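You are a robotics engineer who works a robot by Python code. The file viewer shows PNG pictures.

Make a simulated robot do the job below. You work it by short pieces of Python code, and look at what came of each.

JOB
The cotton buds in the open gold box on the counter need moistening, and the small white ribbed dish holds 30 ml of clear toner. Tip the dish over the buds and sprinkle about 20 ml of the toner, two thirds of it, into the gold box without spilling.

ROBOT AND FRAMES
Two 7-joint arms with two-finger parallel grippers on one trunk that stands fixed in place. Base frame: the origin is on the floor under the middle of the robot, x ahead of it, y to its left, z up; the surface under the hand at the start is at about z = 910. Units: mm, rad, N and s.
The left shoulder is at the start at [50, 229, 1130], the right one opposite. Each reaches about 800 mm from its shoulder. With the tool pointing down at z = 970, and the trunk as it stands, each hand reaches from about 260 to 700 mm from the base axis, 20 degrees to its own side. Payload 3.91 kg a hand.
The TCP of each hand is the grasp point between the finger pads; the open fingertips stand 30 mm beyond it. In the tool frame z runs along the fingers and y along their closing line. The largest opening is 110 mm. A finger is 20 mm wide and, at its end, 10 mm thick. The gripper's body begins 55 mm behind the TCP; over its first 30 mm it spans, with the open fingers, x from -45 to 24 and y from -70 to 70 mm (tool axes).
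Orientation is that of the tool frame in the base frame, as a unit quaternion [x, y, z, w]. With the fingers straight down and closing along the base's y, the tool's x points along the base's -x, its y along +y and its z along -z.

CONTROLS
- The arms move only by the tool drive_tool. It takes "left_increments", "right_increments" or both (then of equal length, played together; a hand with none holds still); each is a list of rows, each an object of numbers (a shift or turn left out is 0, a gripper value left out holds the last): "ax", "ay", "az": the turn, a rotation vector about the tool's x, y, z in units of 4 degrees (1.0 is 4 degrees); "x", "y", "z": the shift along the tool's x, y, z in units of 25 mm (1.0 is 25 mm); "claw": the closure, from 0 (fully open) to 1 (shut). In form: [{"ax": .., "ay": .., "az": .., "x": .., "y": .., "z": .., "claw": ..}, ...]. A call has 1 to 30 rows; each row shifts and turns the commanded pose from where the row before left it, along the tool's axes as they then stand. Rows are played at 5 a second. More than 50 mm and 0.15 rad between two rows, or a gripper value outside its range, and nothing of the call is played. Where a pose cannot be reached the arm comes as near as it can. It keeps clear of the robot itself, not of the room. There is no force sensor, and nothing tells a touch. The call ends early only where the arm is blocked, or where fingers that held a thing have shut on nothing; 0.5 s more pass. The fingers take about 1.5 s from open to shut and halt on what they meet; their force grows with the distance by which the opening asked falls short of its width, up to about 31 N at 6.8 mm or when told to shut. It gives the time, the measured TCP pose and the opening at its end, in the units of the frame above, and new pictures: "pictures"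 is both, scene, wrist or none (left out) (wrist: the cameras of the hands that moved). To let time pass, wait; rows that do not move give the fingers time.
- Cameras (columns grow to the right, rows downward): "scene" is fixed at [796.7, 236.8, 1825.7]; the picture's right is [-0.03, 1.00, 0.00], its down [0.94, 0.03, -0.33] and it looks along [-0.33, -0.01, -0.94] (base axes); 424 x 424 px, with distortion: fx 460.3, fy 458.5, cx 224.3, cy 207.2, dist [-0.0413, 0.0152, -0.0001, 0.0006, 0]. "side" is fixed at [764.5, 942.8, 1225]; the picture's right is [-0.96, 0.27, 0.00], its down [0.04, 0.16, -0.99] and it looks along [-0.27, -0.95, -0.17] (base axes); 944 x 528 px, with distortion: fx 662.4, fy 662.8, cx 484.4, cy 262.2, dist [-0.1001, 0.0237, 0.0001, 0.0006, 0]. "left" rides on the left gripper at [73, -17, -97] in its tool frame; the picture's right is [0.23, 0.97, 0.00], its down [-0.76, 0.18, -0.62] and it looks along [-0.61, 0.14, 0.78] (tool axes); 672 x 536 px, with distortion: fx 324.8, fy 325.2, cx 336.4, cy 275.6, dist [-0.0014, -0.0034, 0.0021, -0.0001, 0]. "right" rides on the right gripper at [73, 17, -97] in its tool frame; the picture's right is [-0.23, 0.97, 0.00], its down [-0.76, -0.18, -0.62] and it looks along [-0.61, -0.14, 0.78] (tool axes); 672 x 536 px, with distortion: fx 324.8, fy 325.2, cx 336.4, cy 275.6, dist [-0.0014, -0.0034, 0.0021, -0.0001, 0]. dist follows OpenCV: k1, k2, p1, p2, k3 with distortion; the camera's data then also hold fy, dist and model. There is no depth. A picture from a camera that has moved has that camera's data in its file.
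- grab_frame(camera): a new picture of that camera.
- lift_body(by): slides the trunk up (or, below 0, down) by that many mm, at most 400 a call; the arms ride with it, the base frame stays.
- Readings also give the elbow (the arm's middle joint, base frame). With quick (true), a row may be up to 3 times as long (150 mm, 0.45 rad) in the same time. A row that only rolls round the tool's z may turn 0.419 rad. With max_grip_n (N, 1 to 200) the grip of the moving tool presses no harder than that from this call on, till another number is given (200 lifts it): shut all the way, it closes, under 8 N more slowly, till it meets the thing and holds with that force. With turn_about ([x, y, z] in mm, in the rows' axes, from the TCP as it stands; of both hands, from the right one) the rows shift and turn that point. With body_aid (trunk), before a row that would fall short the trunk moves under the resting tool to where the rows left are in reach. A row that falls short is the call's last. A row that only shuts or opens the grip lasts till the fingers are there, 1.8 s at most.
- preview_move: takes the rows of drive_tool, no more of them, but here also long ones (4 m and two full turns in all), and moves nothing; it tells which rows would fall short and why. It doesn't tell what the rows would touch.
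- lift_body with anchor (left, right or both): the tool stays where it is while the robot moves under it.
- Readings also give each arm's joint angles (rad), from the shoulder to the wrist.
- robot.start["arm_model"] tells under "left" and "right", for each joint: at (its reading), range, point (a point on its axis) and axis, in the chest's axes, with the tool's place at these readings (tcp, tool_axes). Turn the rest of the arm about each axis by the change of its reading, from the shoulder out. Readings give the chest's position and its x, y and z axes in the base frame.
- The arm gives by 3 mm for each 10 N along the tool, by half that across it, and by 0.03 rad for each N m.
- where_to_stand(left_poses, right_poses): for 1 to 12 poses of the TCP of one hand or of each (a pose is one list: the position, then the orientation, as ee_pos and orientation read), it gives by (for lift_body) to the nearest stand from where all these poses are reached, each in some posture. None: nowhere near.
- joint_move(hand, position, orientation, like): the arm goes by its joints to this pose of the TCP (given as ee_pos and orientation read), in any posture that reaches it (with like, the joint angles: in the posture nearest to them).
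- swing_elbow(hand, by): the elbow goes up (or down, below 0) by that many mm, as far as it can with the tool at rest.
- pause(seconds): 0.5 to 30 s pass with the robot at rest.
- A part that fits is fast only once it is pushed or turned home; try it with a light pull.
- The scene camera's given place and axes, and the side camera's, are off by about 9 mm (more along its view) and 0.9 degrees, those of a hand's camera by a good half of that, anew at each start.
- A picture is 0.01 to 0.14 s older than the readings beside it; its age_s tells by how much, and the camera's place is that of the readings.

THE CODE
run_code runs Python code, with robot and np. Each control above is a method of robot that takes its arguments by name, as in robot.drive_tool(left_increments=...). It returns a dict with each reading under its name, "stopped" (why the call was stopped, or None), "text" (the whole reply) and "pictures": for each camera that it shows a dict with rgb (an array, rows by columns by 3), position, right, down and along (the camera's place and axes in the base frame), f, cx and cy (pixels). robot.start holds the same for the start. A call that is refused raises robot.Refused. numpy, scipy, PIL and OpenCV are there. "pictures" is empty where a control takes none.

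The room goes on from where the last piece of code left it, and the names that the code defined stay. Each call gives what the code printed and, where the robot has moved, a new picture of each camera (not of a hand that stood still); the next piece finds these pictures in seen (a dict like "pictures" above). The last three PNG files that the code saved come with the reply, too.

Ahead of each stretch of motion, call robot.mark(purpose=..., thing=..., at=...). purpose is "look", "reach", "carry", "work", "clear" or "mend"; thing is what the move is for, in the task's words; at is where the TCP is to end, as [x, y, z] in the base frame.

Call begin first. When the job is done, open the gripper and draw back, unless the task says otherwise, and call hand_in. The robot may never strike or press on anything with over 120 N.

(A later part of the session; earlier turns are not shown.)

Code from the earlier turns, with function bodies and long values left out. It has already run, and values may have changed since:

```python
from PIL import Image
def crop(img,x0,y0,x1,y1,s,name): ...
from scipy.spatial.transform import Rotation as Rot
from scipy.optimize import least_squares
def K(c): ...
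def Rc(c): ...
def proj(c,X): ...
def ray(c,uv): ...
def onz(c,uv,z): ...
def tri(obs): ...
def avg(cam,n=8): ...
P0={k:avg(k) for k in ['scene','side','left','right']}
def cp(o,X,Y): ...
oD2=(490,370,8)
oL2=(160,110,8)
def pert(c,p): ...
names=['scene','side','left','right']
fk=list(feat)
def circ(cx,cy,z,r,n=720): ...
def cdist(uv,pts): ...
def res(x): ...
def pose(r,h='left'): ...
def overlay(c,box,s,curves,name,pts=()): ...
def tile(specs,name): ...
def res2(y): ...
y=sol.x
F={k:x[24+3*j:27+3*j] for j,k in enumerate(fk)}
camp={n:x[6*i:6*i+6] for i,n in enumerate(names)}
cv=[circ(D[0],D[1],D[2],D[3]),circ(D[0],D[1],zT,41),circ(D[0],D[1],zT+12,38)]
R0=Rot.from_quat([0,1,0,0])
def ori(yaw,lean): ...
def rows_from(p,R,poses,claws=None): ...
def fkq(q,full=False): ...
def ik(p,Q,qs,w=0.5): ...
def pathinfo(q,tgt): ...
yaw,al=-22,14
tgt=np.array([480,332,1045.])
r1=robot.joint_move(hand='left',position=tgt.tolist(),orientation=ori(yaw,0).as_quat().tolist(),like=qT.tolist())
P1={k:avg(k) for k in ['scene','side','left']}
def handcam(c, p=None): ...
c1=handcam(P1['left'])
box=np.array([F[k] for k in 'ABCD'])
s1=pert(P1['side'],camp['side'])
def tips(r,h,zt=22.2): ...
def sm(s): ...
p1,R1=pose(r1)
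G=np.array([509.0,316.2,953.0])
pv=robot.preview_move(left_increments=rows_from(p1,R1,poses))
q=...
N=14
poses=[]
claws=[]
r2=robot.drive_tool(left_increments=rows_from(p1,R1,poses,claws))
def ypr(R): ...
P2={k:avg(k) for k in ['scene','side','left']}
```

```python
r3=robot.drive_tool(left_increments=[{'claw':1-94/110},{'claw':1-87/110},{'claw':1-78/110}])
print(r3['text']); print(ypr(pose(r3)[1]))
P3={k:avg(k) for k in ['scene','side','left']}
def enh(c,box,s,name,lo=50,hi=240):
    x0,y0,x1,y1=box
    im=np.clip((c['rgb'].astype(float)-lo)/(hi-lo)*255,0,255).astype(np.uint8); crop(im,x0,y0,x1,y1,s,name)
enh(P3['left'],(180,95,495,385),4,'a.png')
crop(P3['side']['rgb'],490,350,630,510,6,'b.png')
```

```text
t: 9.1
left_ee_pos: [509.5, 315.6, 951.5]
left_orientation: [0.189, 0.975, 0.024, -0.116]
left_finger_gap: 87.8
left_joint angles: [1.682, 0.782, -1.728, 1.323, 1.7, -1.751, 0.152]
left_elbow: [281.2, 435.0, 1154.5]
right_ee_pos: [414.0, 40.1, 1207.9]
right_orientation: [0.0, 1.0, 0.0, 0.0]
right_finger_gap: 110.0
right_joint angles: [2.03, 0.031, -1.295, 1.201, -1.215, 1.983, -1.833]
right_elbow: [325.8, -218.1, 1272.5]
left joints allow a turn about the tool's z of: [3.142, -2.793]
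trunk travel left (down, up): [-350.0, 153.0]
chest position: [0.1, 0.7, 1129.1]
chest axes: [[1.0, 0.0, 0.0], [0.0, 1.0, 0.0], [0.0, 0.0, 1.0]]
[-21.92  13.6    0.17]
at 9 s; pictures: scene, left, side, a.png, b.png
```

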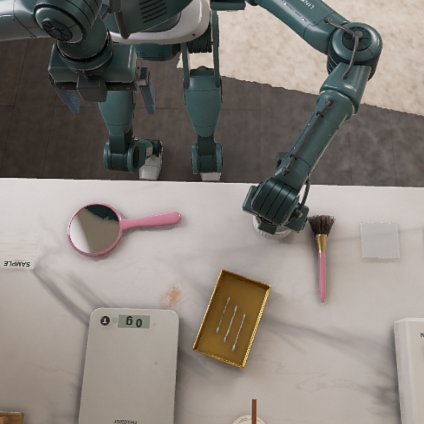

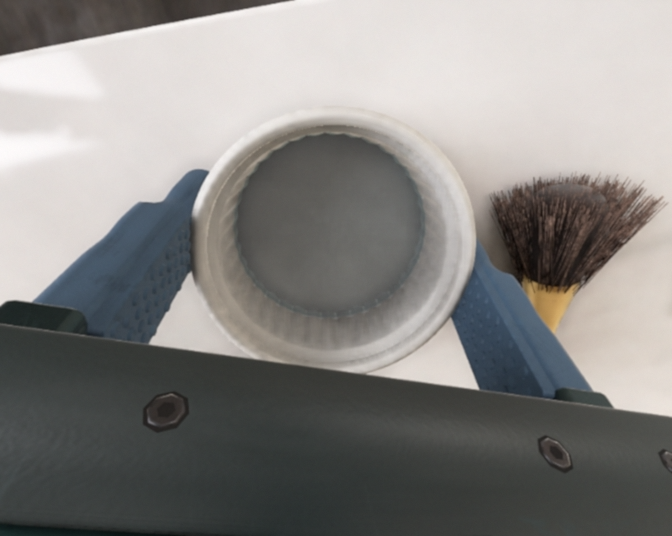

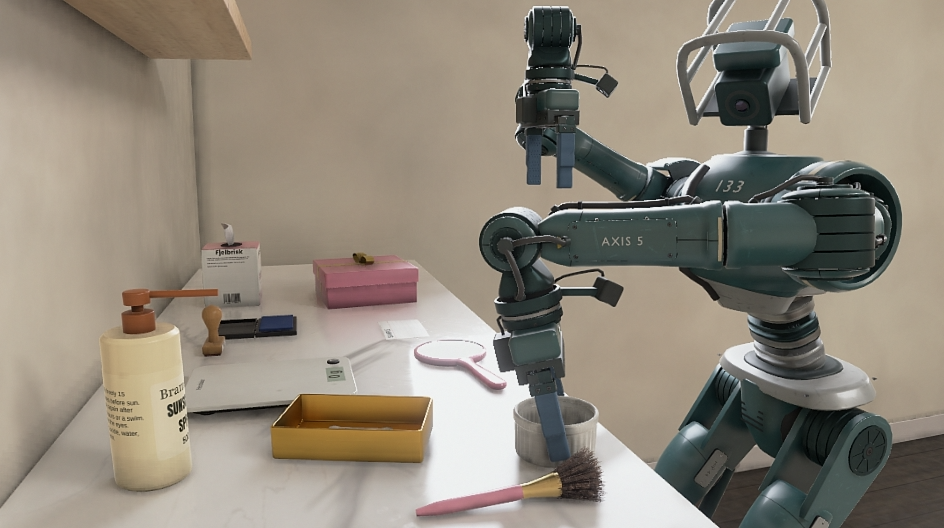

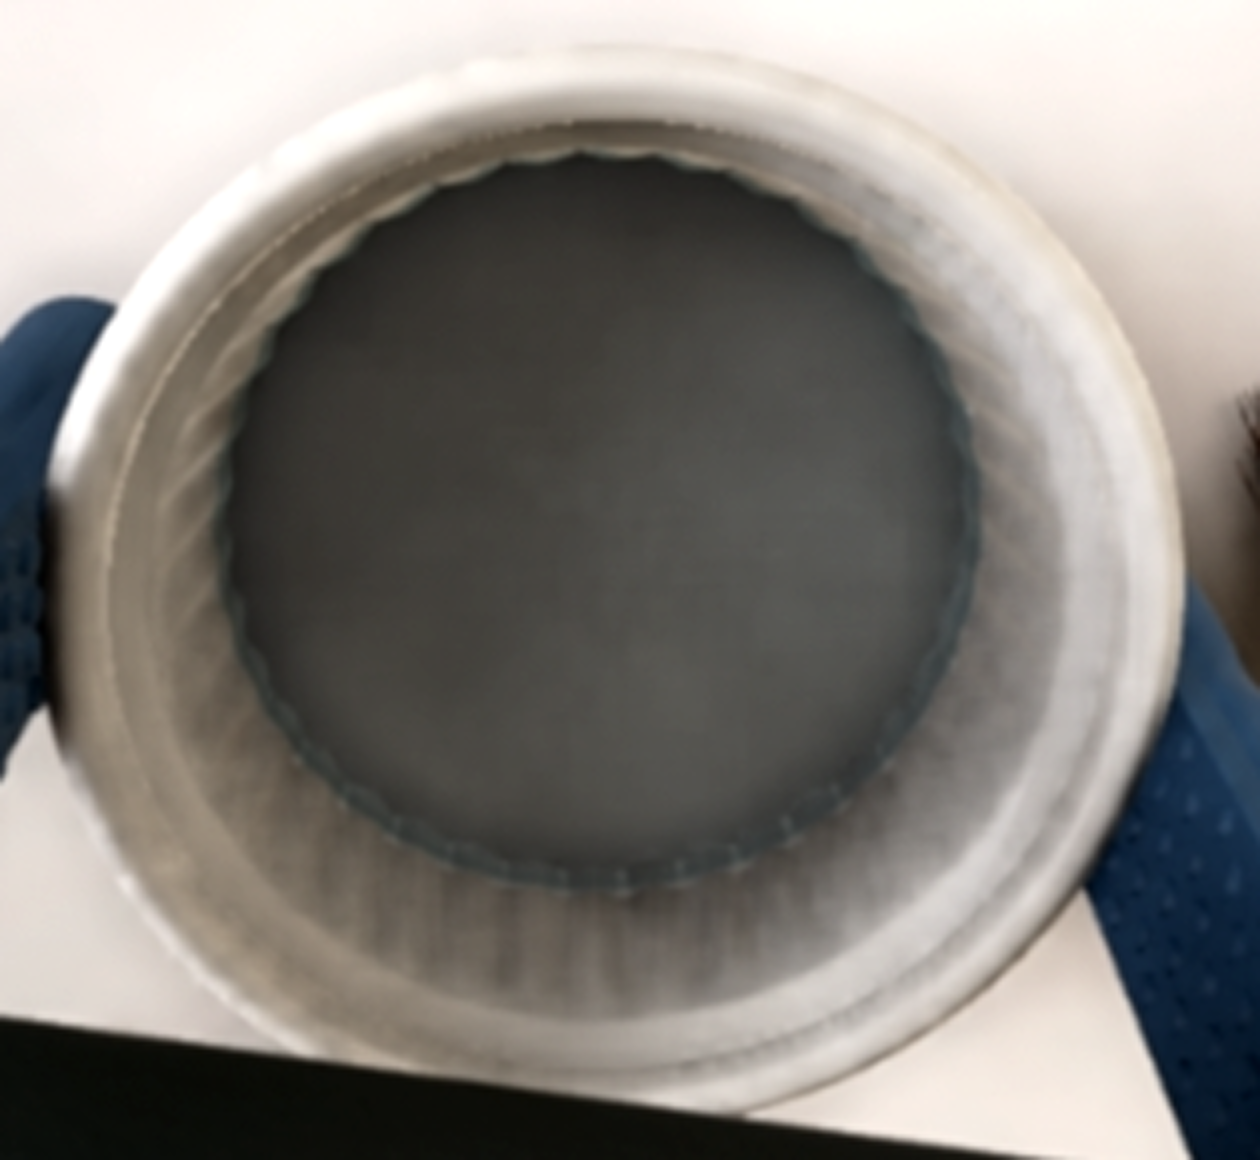

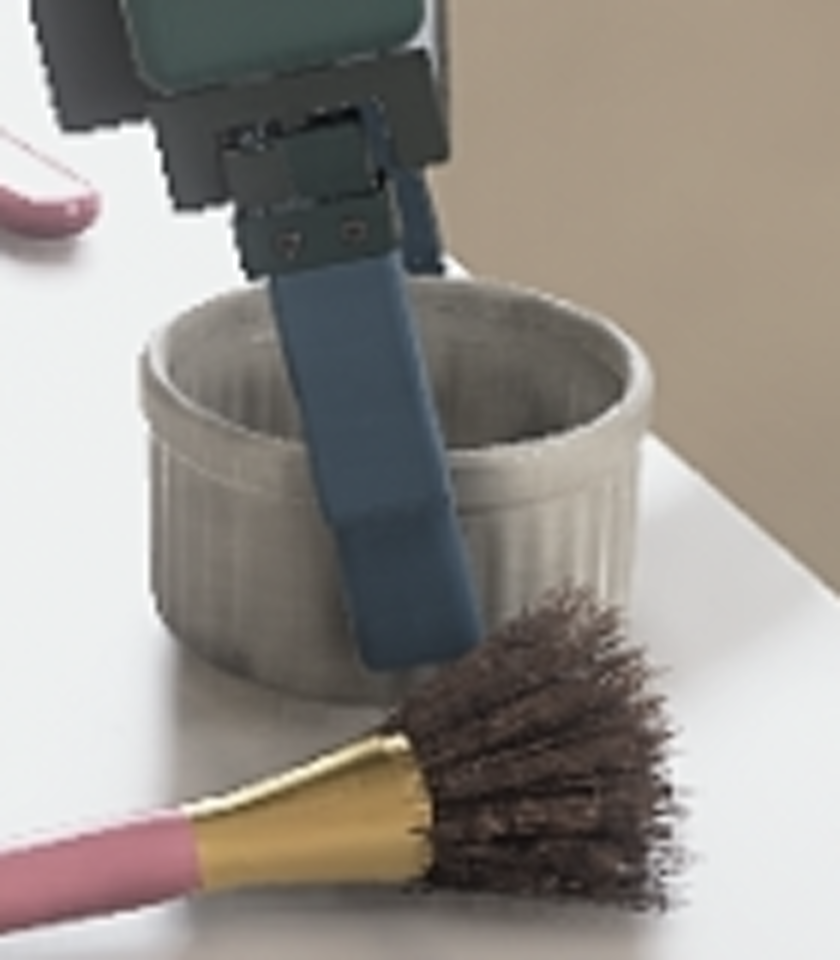

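```python
from scipy.ndimage import map_coordinates, gaussian_filter
def unwrap(c,cx,cy,z,rs,n=720):
    t=np.linspace(0,2*np.pi,n,endpoint=False)
    X=np.stack([cx+np.outer(rs,np.cos(t)),cy+np.outer(rs,np.sin(t)),np.full((len(rs),n),z)],-1).reshape(-1,3)
    uv=proj(c,X)
    return np.stack([map_coordinates(c['rgb'][...,k].astype(float),[uv[:,1],uv[:,0]],order=3,mode='nearest') for k in range(3)],-1).reshape(len(rs),n,3),uv.reshape(len(rs),n,2)
enh(P2['left'],(180,95,495,385),4,'a.png')
enh(P1['left'],(230,110,400,290),6,'b.png')
enh(P0['right'],(550,80,672,200),8,'c.png',100,255)
```

```text
at 9 s; pictures: a.png, b.png, c.png
```

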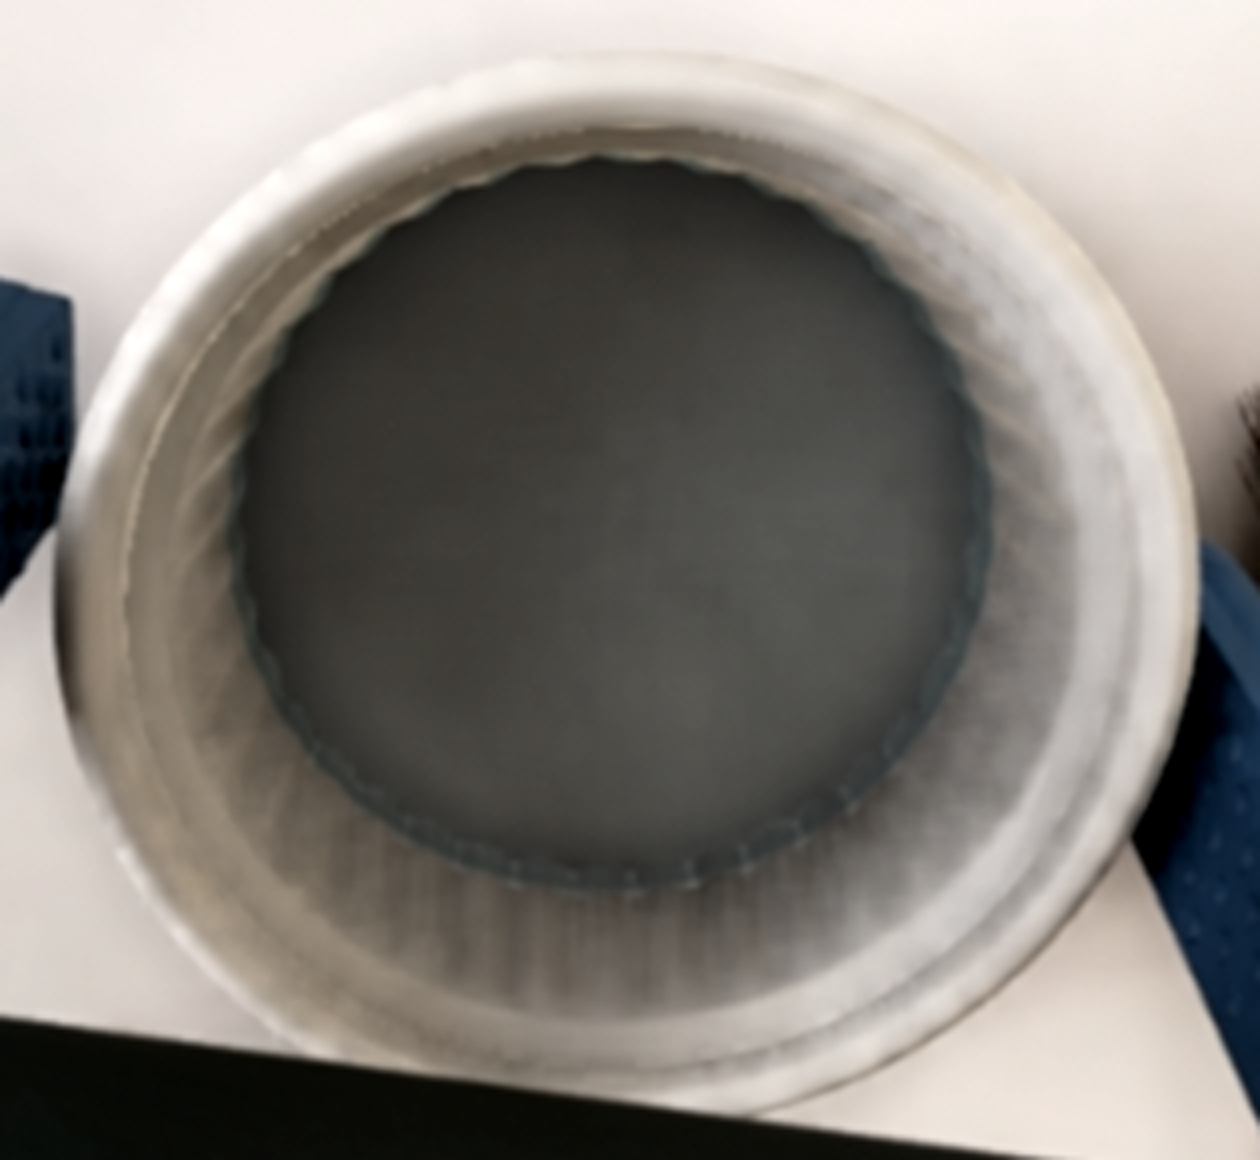

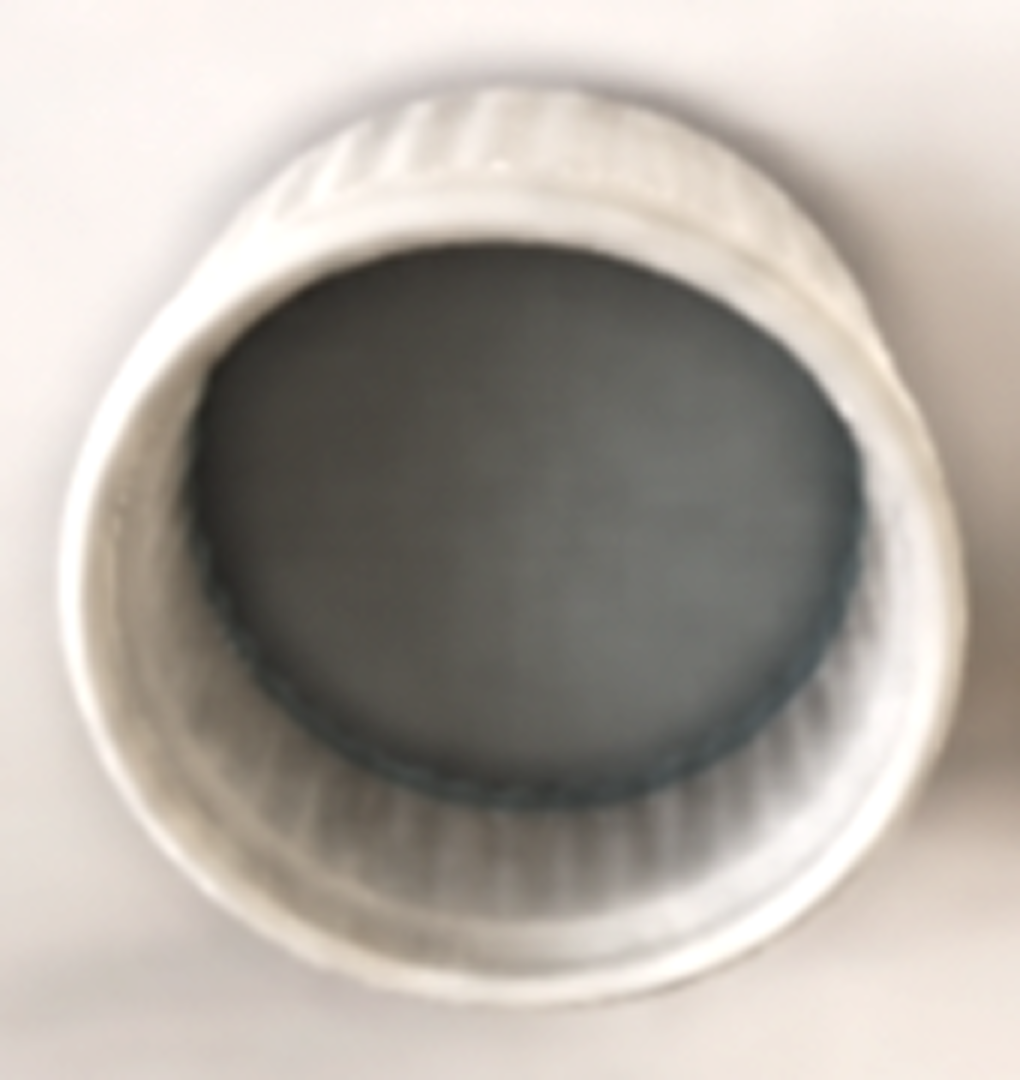

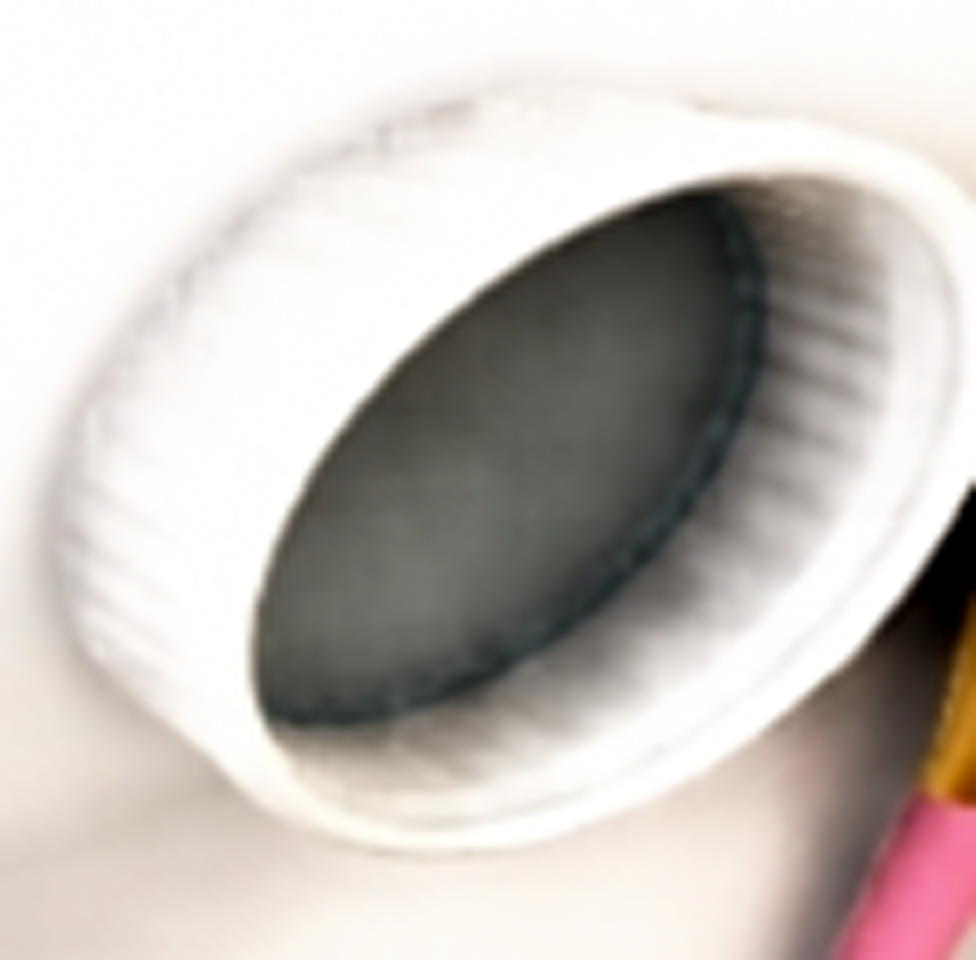

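```python
o2=(180,95,4);o1=(230,110,6);oR2=(550,80,8)
C={
'liq':{'L2':[cp(o2,*p) for p in [(600,158),(700,164),(800,204),(880,256),(950,355),(990,480),(985,600),(940,715),(860,805),(750,868),(620,890),(500,878),(400,830),(305,748),(245,630),(231,510),(262,390),(335,268),(450,193)]],
       'L1':[cp(o1,*p) for p in [(188,470),(200,570),(255,675),(350,758),(450,800),(550,810),(650,793),(750,740),(820,660),(862,560)]],
       'left':[cp(oL2,*p) for p in [(234,410),(255,525),(330,640),(440,715),(560,745),(680,722)]],
       'right':[cp(oR2,*p) for p in [(748,220),(768,300),(752,400),(700,510),(620,598),(520,668),(420,712),(320,727)]]},
'ledge':{'L2':[cp(o2,*p) for p in [(620,128),(450,162),(330,222),(230,315),(160,435),(128,580),(140,700),(330,990),(480,1060),(620,1075),(780,1050),(930,975),(1060,840),(1130,680),(1140,560)]],
       'L1':[cp(o1,*p) for p in [(116,520),(130,690),(540,965),(700,932),(830,835),(900,720)]],
       'right':[cp(oR2,*p) for p in [(925,235),(957,340),(925,470),(840,590),(740,690),(640,760),(520,815),(430,828)]],
       'side':[cp(oD2,*p) for p in [(340,272),(440,253),(540,248),(640,258),(740,285)]]},
'ribtop':{'L2':[cp(o2,*p) for p in [(180,600),(205,750),(290,880),(430,980),(620,1020),(790,985),(930,895),(1030,760),(1075,600)]],
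       'L1':[cp(o1,*p) for p in [(300,850),(420,908),(540,922),(680,892),(790,815)]],
       'right':[cp(oR2,*p) for p in [(890,300),(875,420),(820,530),(730,630),(620,715),(500,775)]],
       'side':[cp(oD2,*p) for p in [(340,318),(440,303),(540,298),(640,308),(740,335)]]},
'inlip':{'L1':[cp(o1,*p) for p in [(230,348),(300,292),(400,253),(500,241),(600,252),(700,288),(780,345),(840,420)]],
       'left':[cp(oL2,*p) for p in [(330,248),(400,238),(500,255),(600,305),(680,372),(745,470),(780,580)]],
       'right':[cp(oR2,*p) for p in [(690,188),(600,217),(500,278),(400,364),(320,463),(268,575),(254,660)]],
       'side':[cp(oD2,*p) for p in [(340,413),(440,437),(560,446),(680,435),(780,405)]]},
'outer':{'L2':[cp(o2,*p) for p in [(640,50),(800,76),(950,152),(1080,290),(1165,420),(1199,580),(1175,730),(1100,890),(960,1025),(820,1100),(200,975),(120,850),(56,620),(85,420),(190,270),(380,112)]],
       'L1':[cp(o1,*p) for p in [(59,590),(968,620)]],'side':[cp(oD2,*p) for p in [(188,340),(875,365)]]},
'base':{'L1':[cp(o1,*p) for p in [(330,145),(420,100),(520,85),(630,100),(730,155),(810,240)]],
       'side':[cp(oD2,*p) for p in [(250,710),(330,755),(420,780),(500,787)]],
       'left':[cp(oL2,*p) for p in [(480,118),(620,145),(750,245),(835,370)]]}}
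ck=list(C)
f1={'A':cp((200,100,3),75,738),'B':cp((200,100,3),407,768),'tip':cp((200,100,3),724,712),'Bb':cp((200,100,3),406,684)}
def allc(x,e):
    cs={n:pert(P0[n],x[6*i:6*i+6]) for i,n in enumerate(names)}
    cs['L1']=pert(handcam(P1['left'],x[12:18]),e[:6]); cs['L2']=pert(handcam(P2['left'],x[12:18]),e[6:]); return cs
ny=len(y)
def res3(z):
    yy=z[:ny]; xx=yy[:-3]; e=z[ny:ny+12]; cc=z[ny+12:].reshape(-1,2)
    r=list(res2(yy))+list(e/np.tile([.4,.4,.4,.002,.002,.002],2)); cs=allc(xx,e)
    for k,uv in f1.items():
        j=fk.index(k); r+=list((proj(cs['L1'],xx[24+3*j:27+3*j])[0]-uv)/0.7)
    for k,(zz,rr) in zip(ck,cc):
        for c,pts in C[k].items(): r+=list(cdist(proj(cs[c],circ(xx[-4],xx[-3],zz,rr,360)),pts)/0.8)
    return np.array(r)
z0=np.r_[y,np.zeros(12),932,37.5,960,40,954,39,963,41,962,44.5,921,41]
sc=np.r_[np.tile([1,1,1,.002,.002,.002],4),np.ones(ny-24),np.tile([1,1,1,.002,.002,.002],2),np.ones(12)]
sol3=least_squares(res3,z0,x_scale=sc,loss='soft_l1',max_nfev=25)
z=sol3.x; x3=z[:ny-3]; print(sol3.cost,z[ny-3:ny]); print(x3[:24].reshape(4,6).round(4)); print(z[ny:ny+12].round(4))
print('rim',x3[-4:].round(2)); print(dict(zip(ck,z[ny+12:].reshape(-1,2).round(2).tolist())))
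F3={k:x3[24+3*j:27+3*j] for j,k in enumerate(fk)}
for k in fk: print(k,F3[k].round(1))
```

```text
96.97559918943227 [ 9.73154048 55.57404608 27.66446884]
[[ 5.71800e-01 -6.05400e-01 -1.22136e+01 -1.43000e-02 -5.30000e-03
   2.30000e-03]
 [-1.49810e+00 -1.10804e+01  9.80500e-01 -2.70000e-03  2.80000e-03
  -4.50000e-03]
 [ 1.20955e+01  7.61700e-01 -1.10016e+01  7.00000e-03  3.00000e-03
   3.80000e-03]
 [-2.72730e+00  1.15510e+00 -7.01540e+00 -1.05000e-02 -6.80000e-03
  -3.90000e-03]]
[-4.880e-02 -2.255e-01 -8.770e-02 -1.000e-03  7.000e-04  1.000e-04
 -9.044e-01  5.900e-02  2.854e-01 -1.000e-04  3.000e-03  1.000e-04]
rim [508.61 316.01 958.47  42.31]
{'liq': [927.18, 38.05], 'ledge': [954.43, 40.78], 'ribtop': [948.86, 38.0], 'inlip': [959.48, 40.85], 'outer': [957.2, 44.85], 'base': [913.87, 42.67]}
A [621.4 214.3 948.3]
B [650.7 305.7 948.3]
C [799.4 258.5 948.3]
D [769.4 166.  948.3]
Bb [651.2 306.4 914.2]
tip [675.6 408.  917.9]
f1 [737.9 206.6 920.2]
f2 [753.6 222.4 920.3]
f3 [769.1 238.  920.2]
n1 [670.7 228.2 920.3]
n2 [685.5 243.4 920.2]
n3 [701.2 258.6 920.3]
at 9 s; pictures: none, as the robot has not moved
```

```python
cs3=allc(x3,z[ny:ny+12]); camp={n:x3[6*i:6*i+6] for i,n in enumerate(names)}
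prof=np.array([[0,36.5],[2,37.6],[6.8,38.05],[28.5,38.6],[34,40.5],[38,41.0],[39.2,41.8]])  # height over the floor, radius
hh=np.linspace(0,39.2,393); hm=(hh[1:]+hh[:-1])/2
def vol(th,lev,prof=prof):
    r=np.interp(hm,*prof.T); t=np.radians(th); d=np.clip((hm*np.cos(t)-lev)/np.sin(t)/r,-1,1)
    return (r*r*(np.arccos(d)-d*np.sqrt(1-d*d))).sum()*0.1/1000
def liplev(th,prof=prof): t=np.radians(th); return (prof[:,0]*np.cos(t)-prof[:,1]*np.sin(t)).max()
for th in range(40,76,3): print(th,round(vol(th,liplev(th)),1),round(vol(th,liplev(th)+1),1),round(vol(th,liplev(th)+2),1))
p3,R3=pose(r3)
u=np.array([np.cos(np.radians(yaw)),np.sin(np.radians(yaw)),0]); nn=np.array([-u[1],u[0],0])
dishc=np.array([x3[-4],x3[-3],959.5])-0.9*nn
Rd0=Rot.from_euler('z',yaw,degrees=True)
dish_t=R3.inv().apply(dishc-p3); dish_R=R3.inv()*Rd0      # rim centre and dish axes in the tool frame
lip_t=R3.inv().apply(dishc-42*u-p3); print(dish_t,lip_t)
bc=np.mean([F3[k] for k in 'ABCD'],0); bu=(F3['C']+F3['D']-F3['A']-F3['B']); bu[2]=0; bu/=np.linalg.norm(bu)
def Rtilt(th): return Rd0*Rot.from_euler('y',-th,degrees=True)*dish_R.inv()
def pourpose(th):
    lip=bc+bu*(-31+(th-38)*1.9); lip[2]=948.3+6+47*np.cos(np.radians(th))
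    Q=Rtilt(th); return lip-Q.apply(lip_t),Q
E,_=pourpose(36); N=26; carry=[]
q=np.array(r3['left_joint angles'])
for i in range(1,N+1):
    s=i/N; h=sm((s-0.14)/0.86); th=36*sm((s-0.33)/0.67)
    zz=p3[2]+(1020-p3[2])*sm(s/0.42)+(E[2]-1020)*sm((s-0.65)/0.35)
    p=np.r_[p3[:2]+(E[:2]-p3[:2])*h,zz]; Q=Rtilt(th); carry.append((p,Q))
    low=p+Q.apply(dish_t+dish_R.apply([-43,0,-47])); q,e=ik(p,Q,q); pts=fkq(q,True)[2]
    print(i,p.round(),round(th,1),'low',low.round(),'lip',(p+Q.apply(lip_t)).round(),round(e,1),np.linalg.norm(pts[5]-pts[1]).round())
print(robot.preview_move(left_increments=rows_from(p3,R3,carry+[pourpose(t) for t in (45,55,65,72)]))['text'])
```

```text
40 41.6 45.3 49.2
43 35.3 38.7 42.3
46 29.9 33.0 36.2
49 25.1 27.9 30.9
52 20.9 23.5 26.3
55 17.2 19.6 22.1
58 14.1 16.2 18.6
61 11.3 13.3 15.5
64 8.9 10.7 12.7
67 6.8 8.4 10.2
70 4.9 6.4 8.0
73 3.3 4.6 6.1
[ 2.83191433 -0.83323403 -7.54819283] [43.65382032 -0.80477575  2.32961977]
1 [510. 316. 953.] 0.0 low [468. 331. 914.] lip [469. 331. 961.] 0.0 506.0
2 [510. 316. 958.] 0.0 low [468. 331. 919.] lip [469. 331. 966.] 0.0 507.0
3 [510. 316. 964.] 0.0 low [468. 331. 925.] lip [469. 331. 972.] 0.0 507.0
4 [510. 316. 972.] 0.0 low [469. 331. 933.] lip [469. 331. 980.] 0.0 507.0
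5 [512. 315. 981.] 0.0 low [471. 330. 942.] lip [472. 330. 989.] 0.0 510.0
6 [516. 313. 991.] 0.0 low [475. 329. 952.] lip [476. 328. 999.] 0.0 514.0
7 [ 522.  311. 1000.] 0.0 low [481. 326. 961.] lip [ 482.  326. 1008.] 0.0 521.0
8 [ 530.  307. 1008.] 0.0 low [489. 323. 969.] lip [ 490.  323. 1016.] 0.0 529.0
9 [ 539.  304. 1014.] 0.1 low [498. 319. 975.] lip [ 499.  319. 1022.] 0.0 539.0
10 [ 550.  299. 1019.] 0.7 low [509. 315. 979.] lip [ 509.  315. 1026.] 0.0 547.0
11 [ 561.  295. 1020.] 1.9 low [522. 310. 980.] lip [ 521.  310. 1027.] 0.0 555.0
12 [ 574.  290. 1020.] 3.6 low [535. 304. 978.] lip [ 533.  305. 1025.] 0.0 562.0
13 [ 587.  284. 1020.] 5.8 low [550. 298. 977.] lip [ 546.  300. 1024.] 0.0 569.0
14 [ 601.  279. 1020.] 8.3 low [565. 292. 975.] lip [ 560.  294. 1022.] 0.0 575.0
15 [ 614.  273. 1020.] 11.1 low [581. 286. 973.] lip [ 573.  289. 1020.] 0.0 580.0
16 [ 628.  268. 1020.] 14.0 low [597. 279. 972.] lip [ 587.  283. 1017.] 0.0 584.0
17 [ 641.  262. 1020.] 17.1 low [613. 273. 970.] lip [ 601.  278. 1015.] 0.0 588.0
18 [ 654.  257. 1020.] 20.2 low [628. 267. 968.] lip [ 614.  272. 1012.] 0.0 591.0
19 [ 666.  252. 1019.] 23.2 low [643. 261. 966.] lip [ 627.  267. 1009.] 0.0 593.0
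20 [ 678.  247. 1018.] 26.1 low [657. 255. 963.] lip [ 638.  262. 1006.] 0.0 596.0
21 [ 688.  243. 1016.] 28.8 low [669. 250. 961.] lip [ 649.  258. 1003.] 0.0 597.0
22 [ 697.  240. 1015.] 31.2 low [680. 246. 959.] lip [658. 254. 999.] 0.0 599.0
23 [ 704.  237. 1013.] 33.2 low [689. 242. 957.] lip [666. 251. 997.] 0.0 600.0
24 [ 709.  235. 1012.] 34.7 low [696. 239. 955.] lip [672. 249. 994.] 0.0 600.0
25 [ 713.  233. 1011.] 35.7 low [700. 237. 954.] lip [676. 247. 993.] 0.0 601.0
26 [ 714.  233. 1011.] 36.0 low [702. 237. 954.] lip [677. 247. 992.] 0.0 601.0
every row is in reach
at 9 s; pictures: scene, side
```

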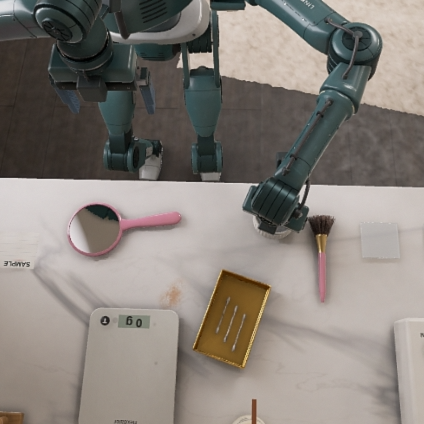

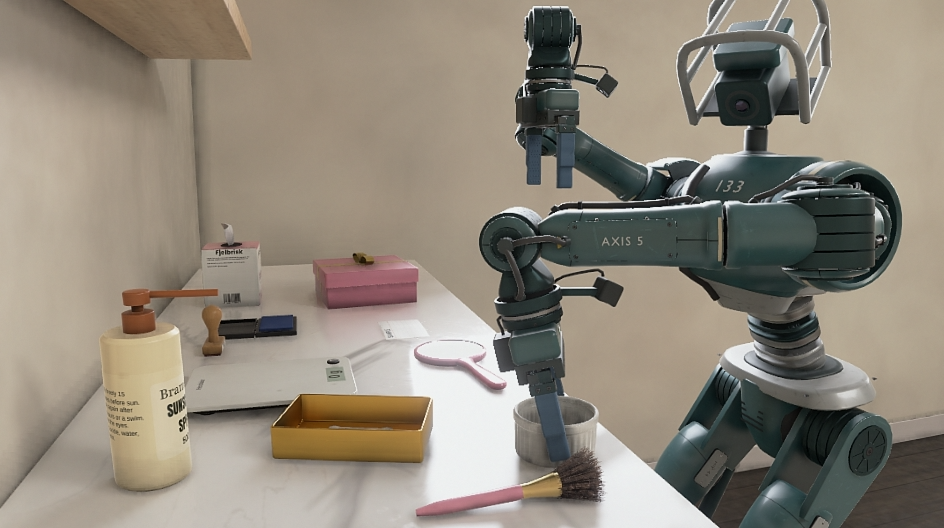

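```python
def pourpose(th):
    lip=bc+bu*(-35+(th-38)*2.0); lip[2]=948.3+6+47*np.cos(np.radians(th))
    Q=Rtilt(th); return lip-Q.apply(lip_t),Q
E,_=pourpose(36); N=27; carry=[]
for i in range(1,N+1):
    s=i/N; h=sm((s-0.16)/0.84); th=36*sm((s-0.33)/0.67)
    zz=p3[2]+(1018-p3[2])*sm(s/0.42)+(E[2]-1018)*sm((s-0.65)/0.35)
    carry.append((np.r_[p3[:2]+(E[:2]-p3[:2])*h,zz],Rtilt(th)))
robot.mark(purpose="carry",thing="small white ribbed dish",at=E.round(1).tolist())
r4=robot.drive_tool(left_increments=rows_from(p3,R3,carry))
def report(r):
    p,R=pose(r); ax=(R*dish_R).apply([0,0,1])
    print('stopped',r['stopped'],'t',r['t'],'tcp',p,'gap',r['left_finger_gap'],'tilt',np.degrees(np.arccos(ax[2])).round(2),'lip',(p+R.apply(lip_t)).round(1),ypr(R),r['left_joint angles'])
report(r4); print(E)
P4={k:avg(k) for k in ['side','left']}
enh(P4['left'],(180,95,495,385),4,'a.png',20,240)
crop(P4['side']['rgb'],250,290,470,480,5,'b.png')
```

```text
stopped None t 14.8 tcp [ 711.   234.  1012.9] gap 87.8 tilt 36.06 lip [674.1 248.1 994.1] [-22.08 -22.45  -0.09] [1.665, 0.326, -1.552, 0.555, 1.637, -1.286, -0.162]
[ 710.03688361  234.08370414 1011.11272475]
at 15 s; pictures: scene, left, side, a.png, b.png
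```

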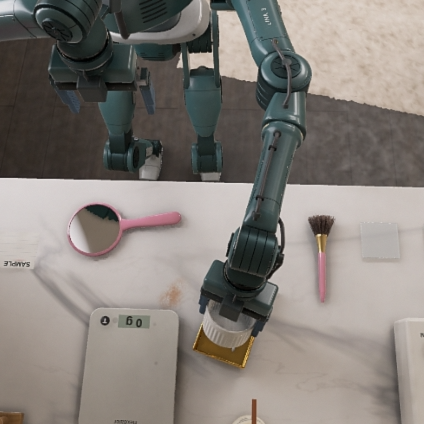

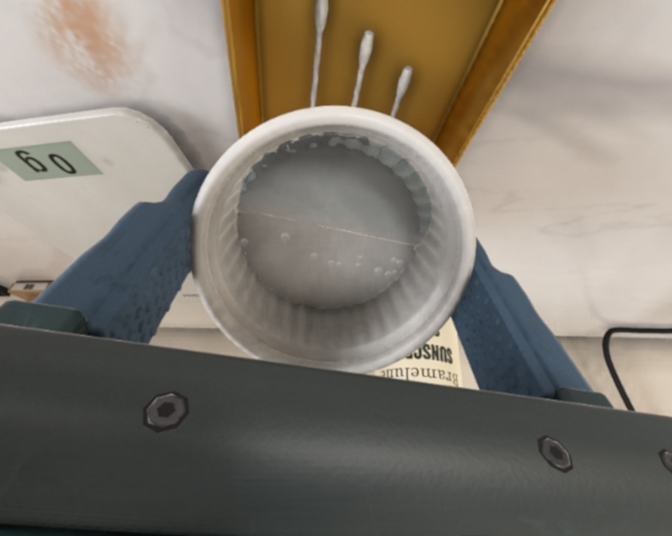

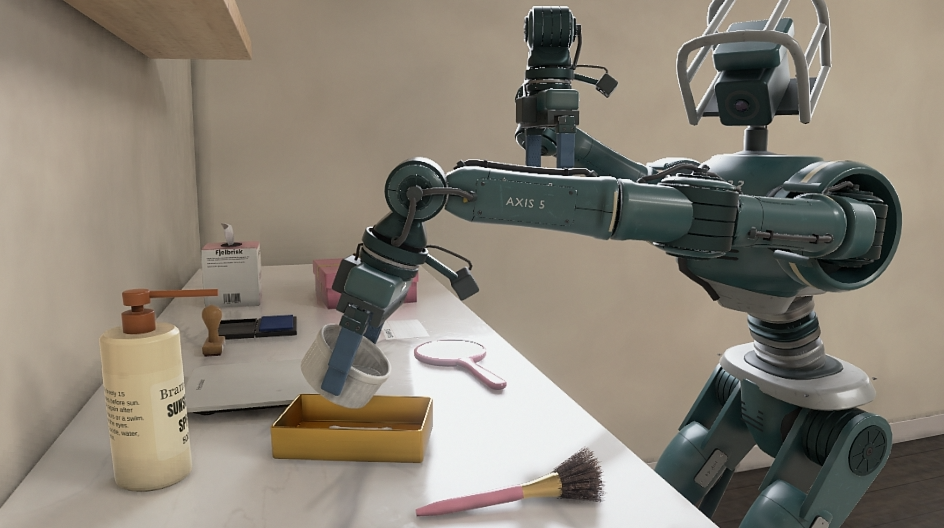

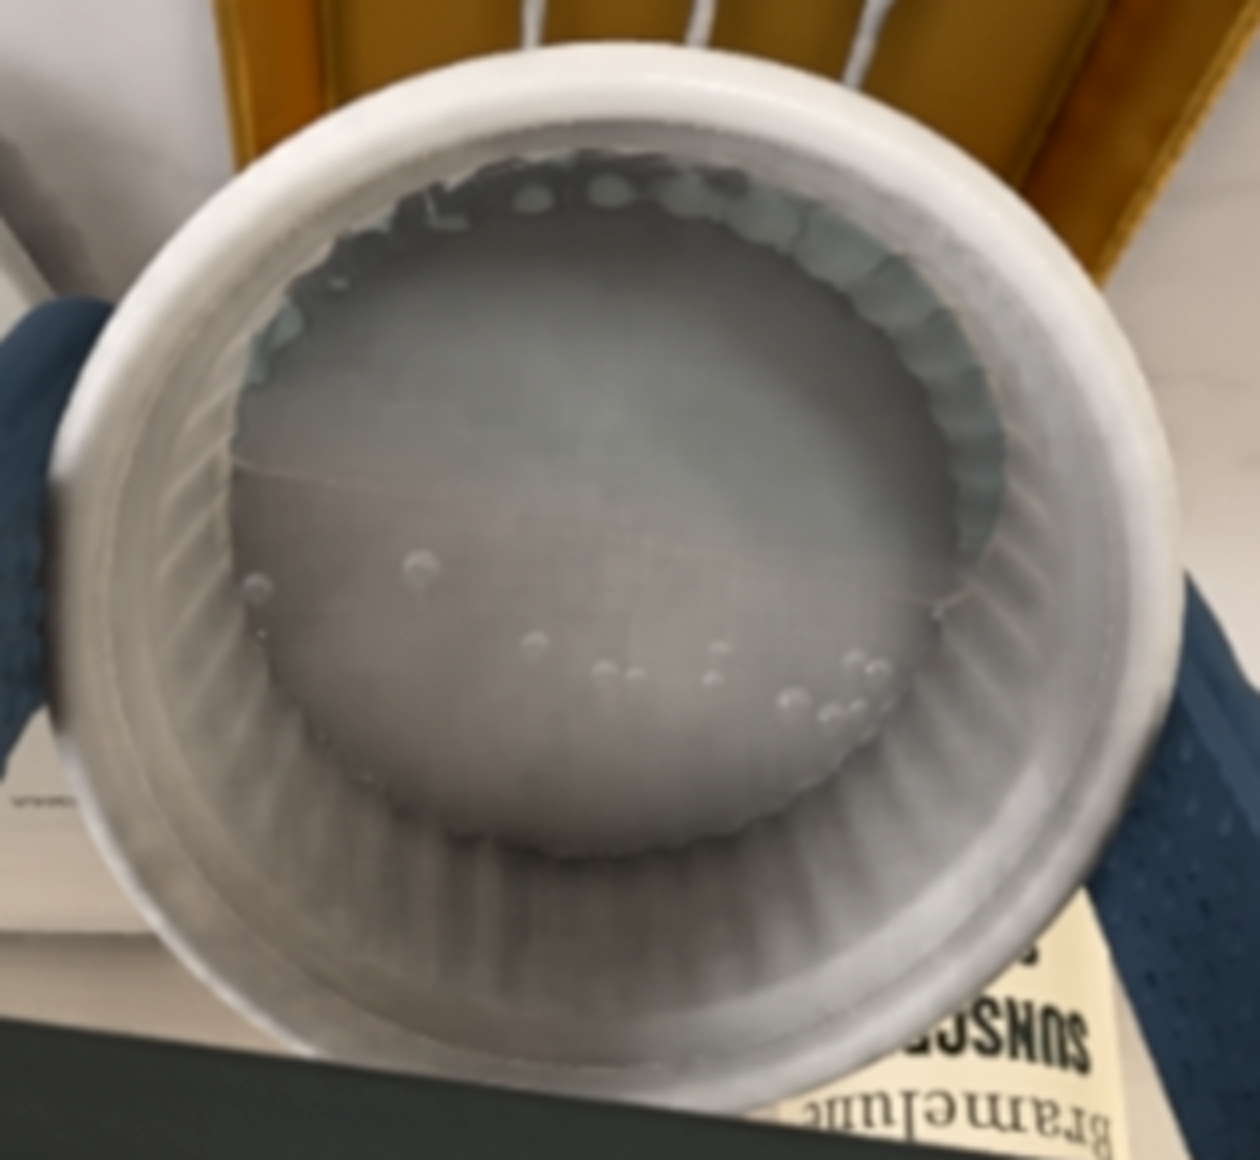

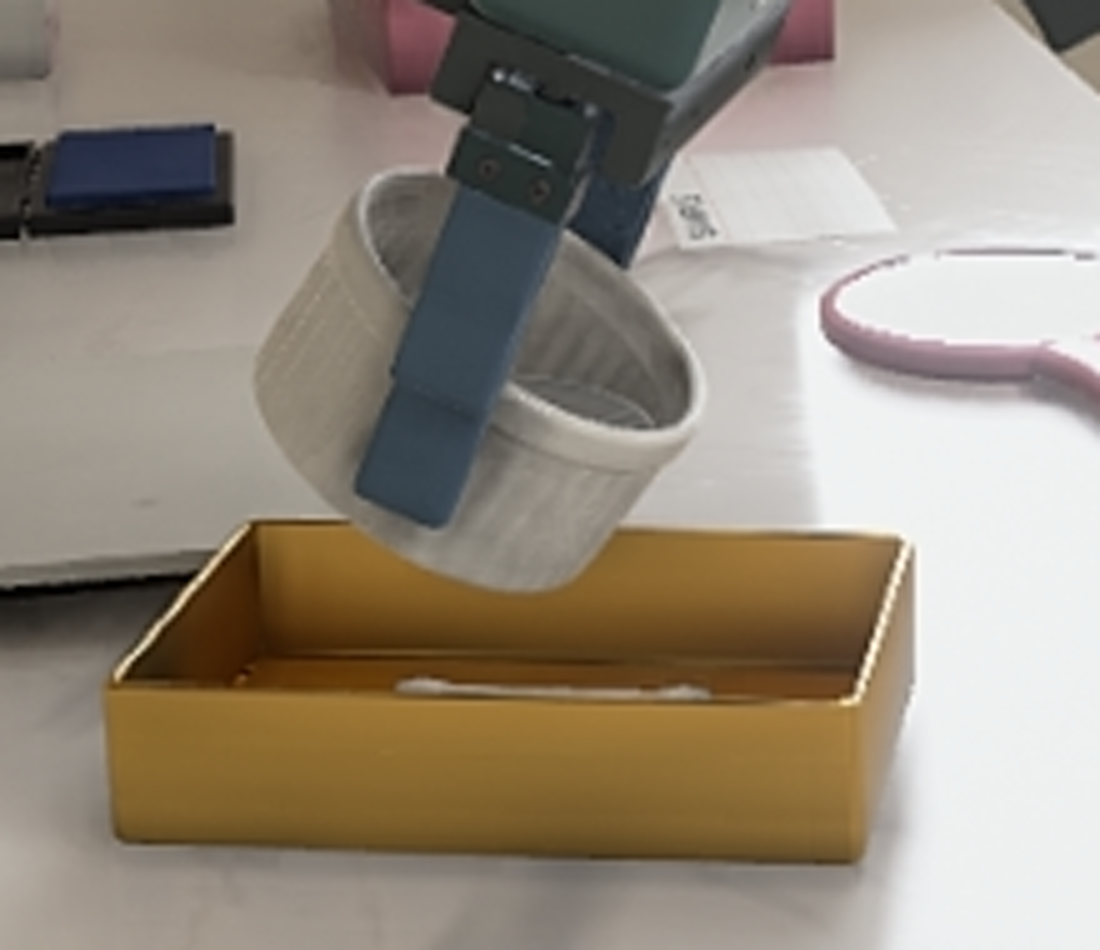

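```python
c3=pert(handcam(P3['left']),z[ny+6:ny+12])
ZF=920.3
def floorpt(uv): return Rd0.inv().apply(onz(c3,uv,ZF)-np.r_[dishc[:2],ZF])
e=floorpt([cp(o2,240,463),cp(o2,400,484),cp(o2,900,597),cp(o2,935,603)]); print(e.round(1))
e2=floorpt([[240,210.5],[320,227],[410,245]]); print(e2.round(1))
print('floor edge',np.linalg.norm(floorpt([cp(o2,600,858),cp(o2,940,610),cp(o2,232,500),cp(o2,330,745),cp(o2,820,785)])[:,:2],axis=1))
for xe in (e[:,0].mean(),e2[:,0].mean()): print(xe,vol(36.06,xe*np.sin(np.radians(36.06))))
fr=[seen['left']]+[robot.grab_frame(camera='left')['pictures']['left'] for _ in range(3)]
def e_(c,lo=60,hi=190): d=dict(c); d['rgb']=np.clip((c['rgb'].astype(float)-lo)/(hi-lo)*255,0,255).astype(np.uint8); return d
tile([(e_(f),225,115,220,200,3) for f in fr],'a.png')
```

```text
[[ -1.5 -37.3   0. ]
 [ -2.6 -21.4   0. ]
 [ -1.4  33.    0. ]
 [ -1.5  37.    0. ]]
[[ -1.5 -37.1   0. ]
 [ -1.3  -4.4   0. ]
 [ -1.4  35.5   0. ]]
floor edge [37.53237074 37.84899433 37.7412024  37.2008497  38.20953074]
-1.7676180784238653 23.810293652971026
-1.3895318309923326 24.409850740821348
at 15 s; pictures: a.png
```

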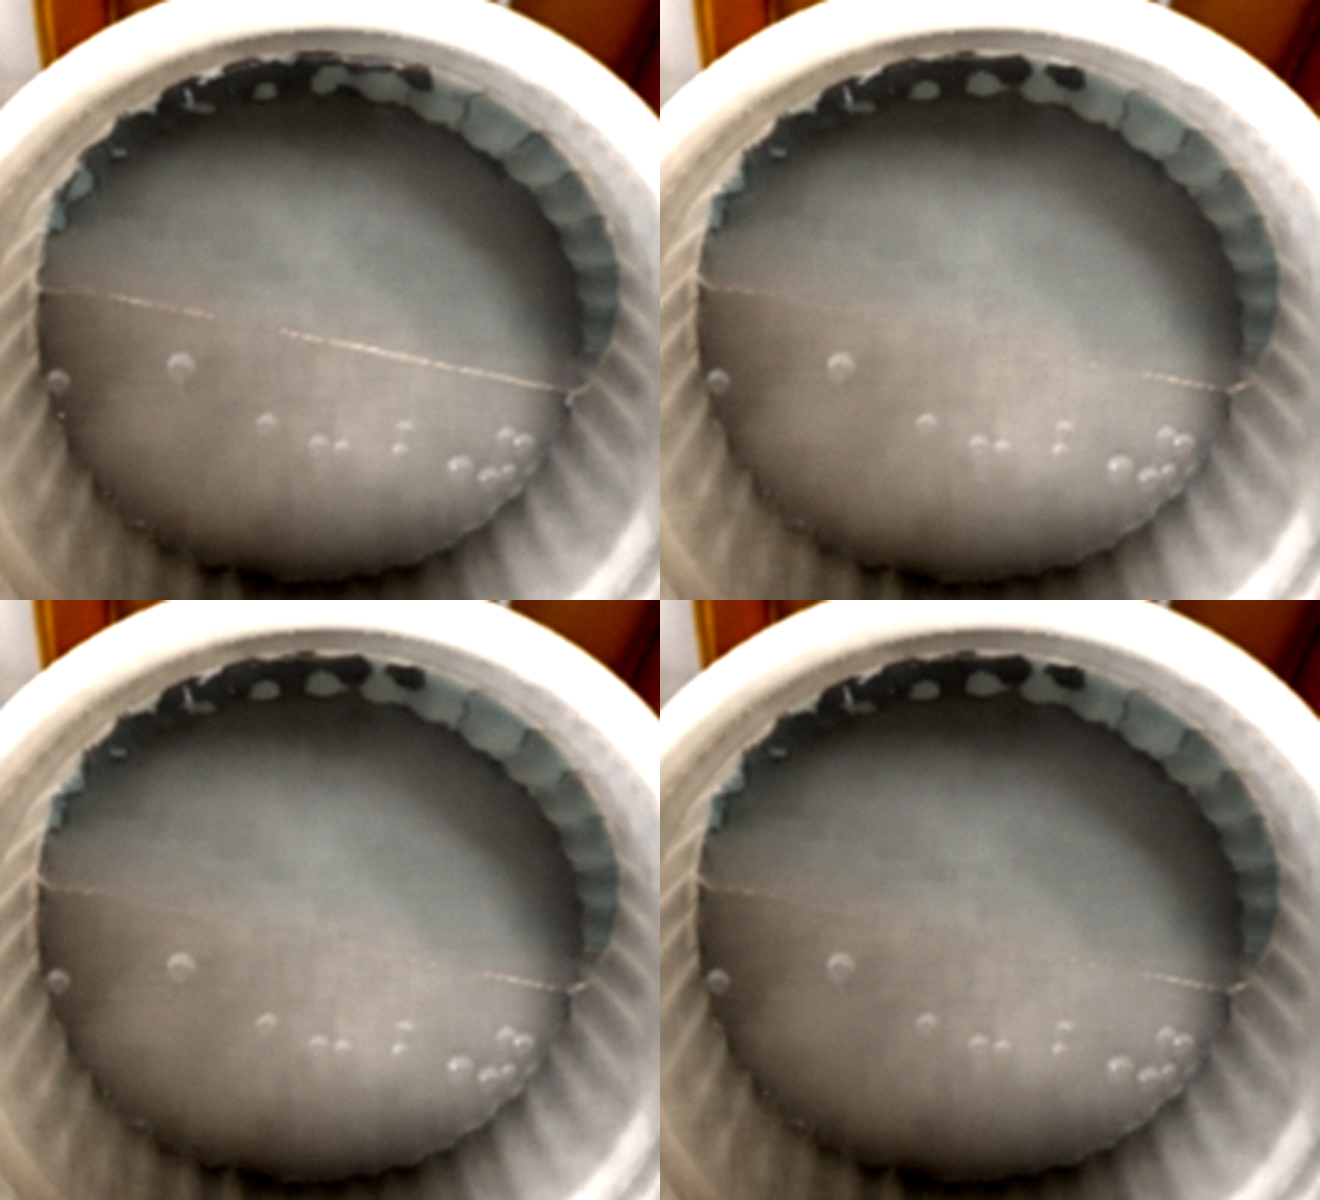

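```python
def boundary(th,lev,prof=prof):
    t=np.radians(th); h=np.linspace(0,39.2,200); r=np.interp(h,*prof.T); xx=(lev-h*np.cos(t))/np.sin(t); ok=np.abs(xx)<=r
    yy=np.sqrt(r[ok]**2-xx[ok]**2); A=np.c_[xx[ok],yy,h[ok]]; return np.vstack([A,(A*[1,-1,1])[::-1]])
def d2w0(X): return np.r_[dishc[:2],ZF]+Rd0.apply(X)
def d2w(X,r):
    p,R=pose(r); return p+R.apply(dish_t+dish_R.apply(X-np.array([0,0,39.2])))
s36=np.sin(np.radians(36.06))
bs=[boundary(36.06,-1.4*s36),boundary(36.06,2.0*s36),circ(0,0,38.2,42.3),circ(0,0,-6.4,42.7)]
overlay(pert(P4['side'],camp['side']),(295,315,400,415),11,[d2w(b,r4) for b in bs],'a.png')
c=dict(c3); c['rgb']=e_(P4['left'],40,220)['rgb']
overlay(c,(180,95,495,385),4,[d2w0(b) for b in bs[:2]+[circ(0,0,0,37.7),circ(0,0,34.1,40.8)]],'b.png')
# width of the band between toner edge and refracted floor edge, at the start
import itertools
out=[]
for nme,cc_,img in [('right',cs3['right'],P0['right']),('L1',cs3['L1'],P1['left']),('L2',cs3['L2'],P2['left'])]:
    d=dict(cc_); d['rgb']=img['rgb']; rs=np.arange(28,44,0.1)
    U,_=unwrap(d,x3[-4],x3[-3],927.2,rs,1080); out.append(np.clip((U-60)*2,0,255))
    v=np.r_[x3[-4:-2],927.2]-cc_['position']; a=np.degrees(np.arctan2(v[1],v[0])); i=int(a*3)
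    pr=U[:,np.arange(i-45,i+45)%1080].mean(1); inc=np.arctan2(np.hypot(*v[:2])+36,-v[2])
    print(nme,'tan r',np.tan(np.arcsin(np.sin(inc)/1.33)).round(3),[(round(rs[j],1),int(pr[j,1]),int(pr[j,2]-pr[j,0])) for j in range(30,120,5)])
Image.fromarray(np.vstack([np.roll(o,540,1) for o in out]).astype(np.uint8)).save('c.png')
```

```text
right tan r 0.595 [(np.float64(31.0), 137, 0), (np.float64(31.5), 136, 0), (np.float64(32.0), 135, 0), (np.float64(32.5), 135, 1), (np.float64(33.0), 135, 2), (np.float64(33.5), 135, 2), (np.float64(34.0), 136, 3), (np.float64(34.5), 136, 4), (np.float64(35.0), 135, 5), (np.float64(35.5), 133, 5), (np.float64(36.0), 131, 5), (np.float64(36.5), 130, 5), (np.float64(37.0), 129, 5), (np.float64(37.5), 131, 4), (np.float64(38.0), 135, 3), (np.float64(38.5), 140, 2), (np.float64(39.0), 144, 0), (np.float64(39.5), 148, 0)]
L1 tan r 0.443 [(np.float64(31.0), 105, -4), (np.float64(31.5), 103, -3), (np.float64(32.0), 101, -3), (np.float64(32.5), 99, -3), (np.float64(33.0), 97, -2), (np.float64(33.5), 96, -2), (np.float64(34.0), 95, -2), (np.float64(34.5), 95, -1), (np.float64(35.0), 97, 0), (np.float64(35.5), 99, 0), (np.float64(36.0), 99, 0), (np.float64(36.5), 100, 0), (np.float64(37.0), 101, 0), (np.float64(37.5), 104, -1), (np.float64(38.0), 108, -3), (np.float64(38.5), 113, -5), (np.float64(39.0), 116, -7), (np.float64(39.5), 118, -9)]
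L2 tan r 0.439 [(np.float64(31.0), 99, -3), (np.float64(31.5), 98, -2), (np.float64(32.0), 96, -2), (np.float64(32.5), 94, -2), (np.float64(33.0), 93, -2), (np.float64(33.5), 92, -2), (np.float64(34.0), 91, -1), (np.float64(34.5), 91, -1), (np.float64(35.0), 91, 0), (np.float64(35.5), 92, 0), (np.float64(36.0), 91, 0), (np.float64(36.5), 91, 1), (np.float64(37.0), 93, 0), (np.float64(37.5), 98, -1), (np.float64(38.0), 101, -4), (np.float64(38.5), 100, -6), (np.float64(39.0), 99, -7), (np.float64(39.5), 100, -8)]
at 15 s; pictures: a.png, b.png, c.png
```

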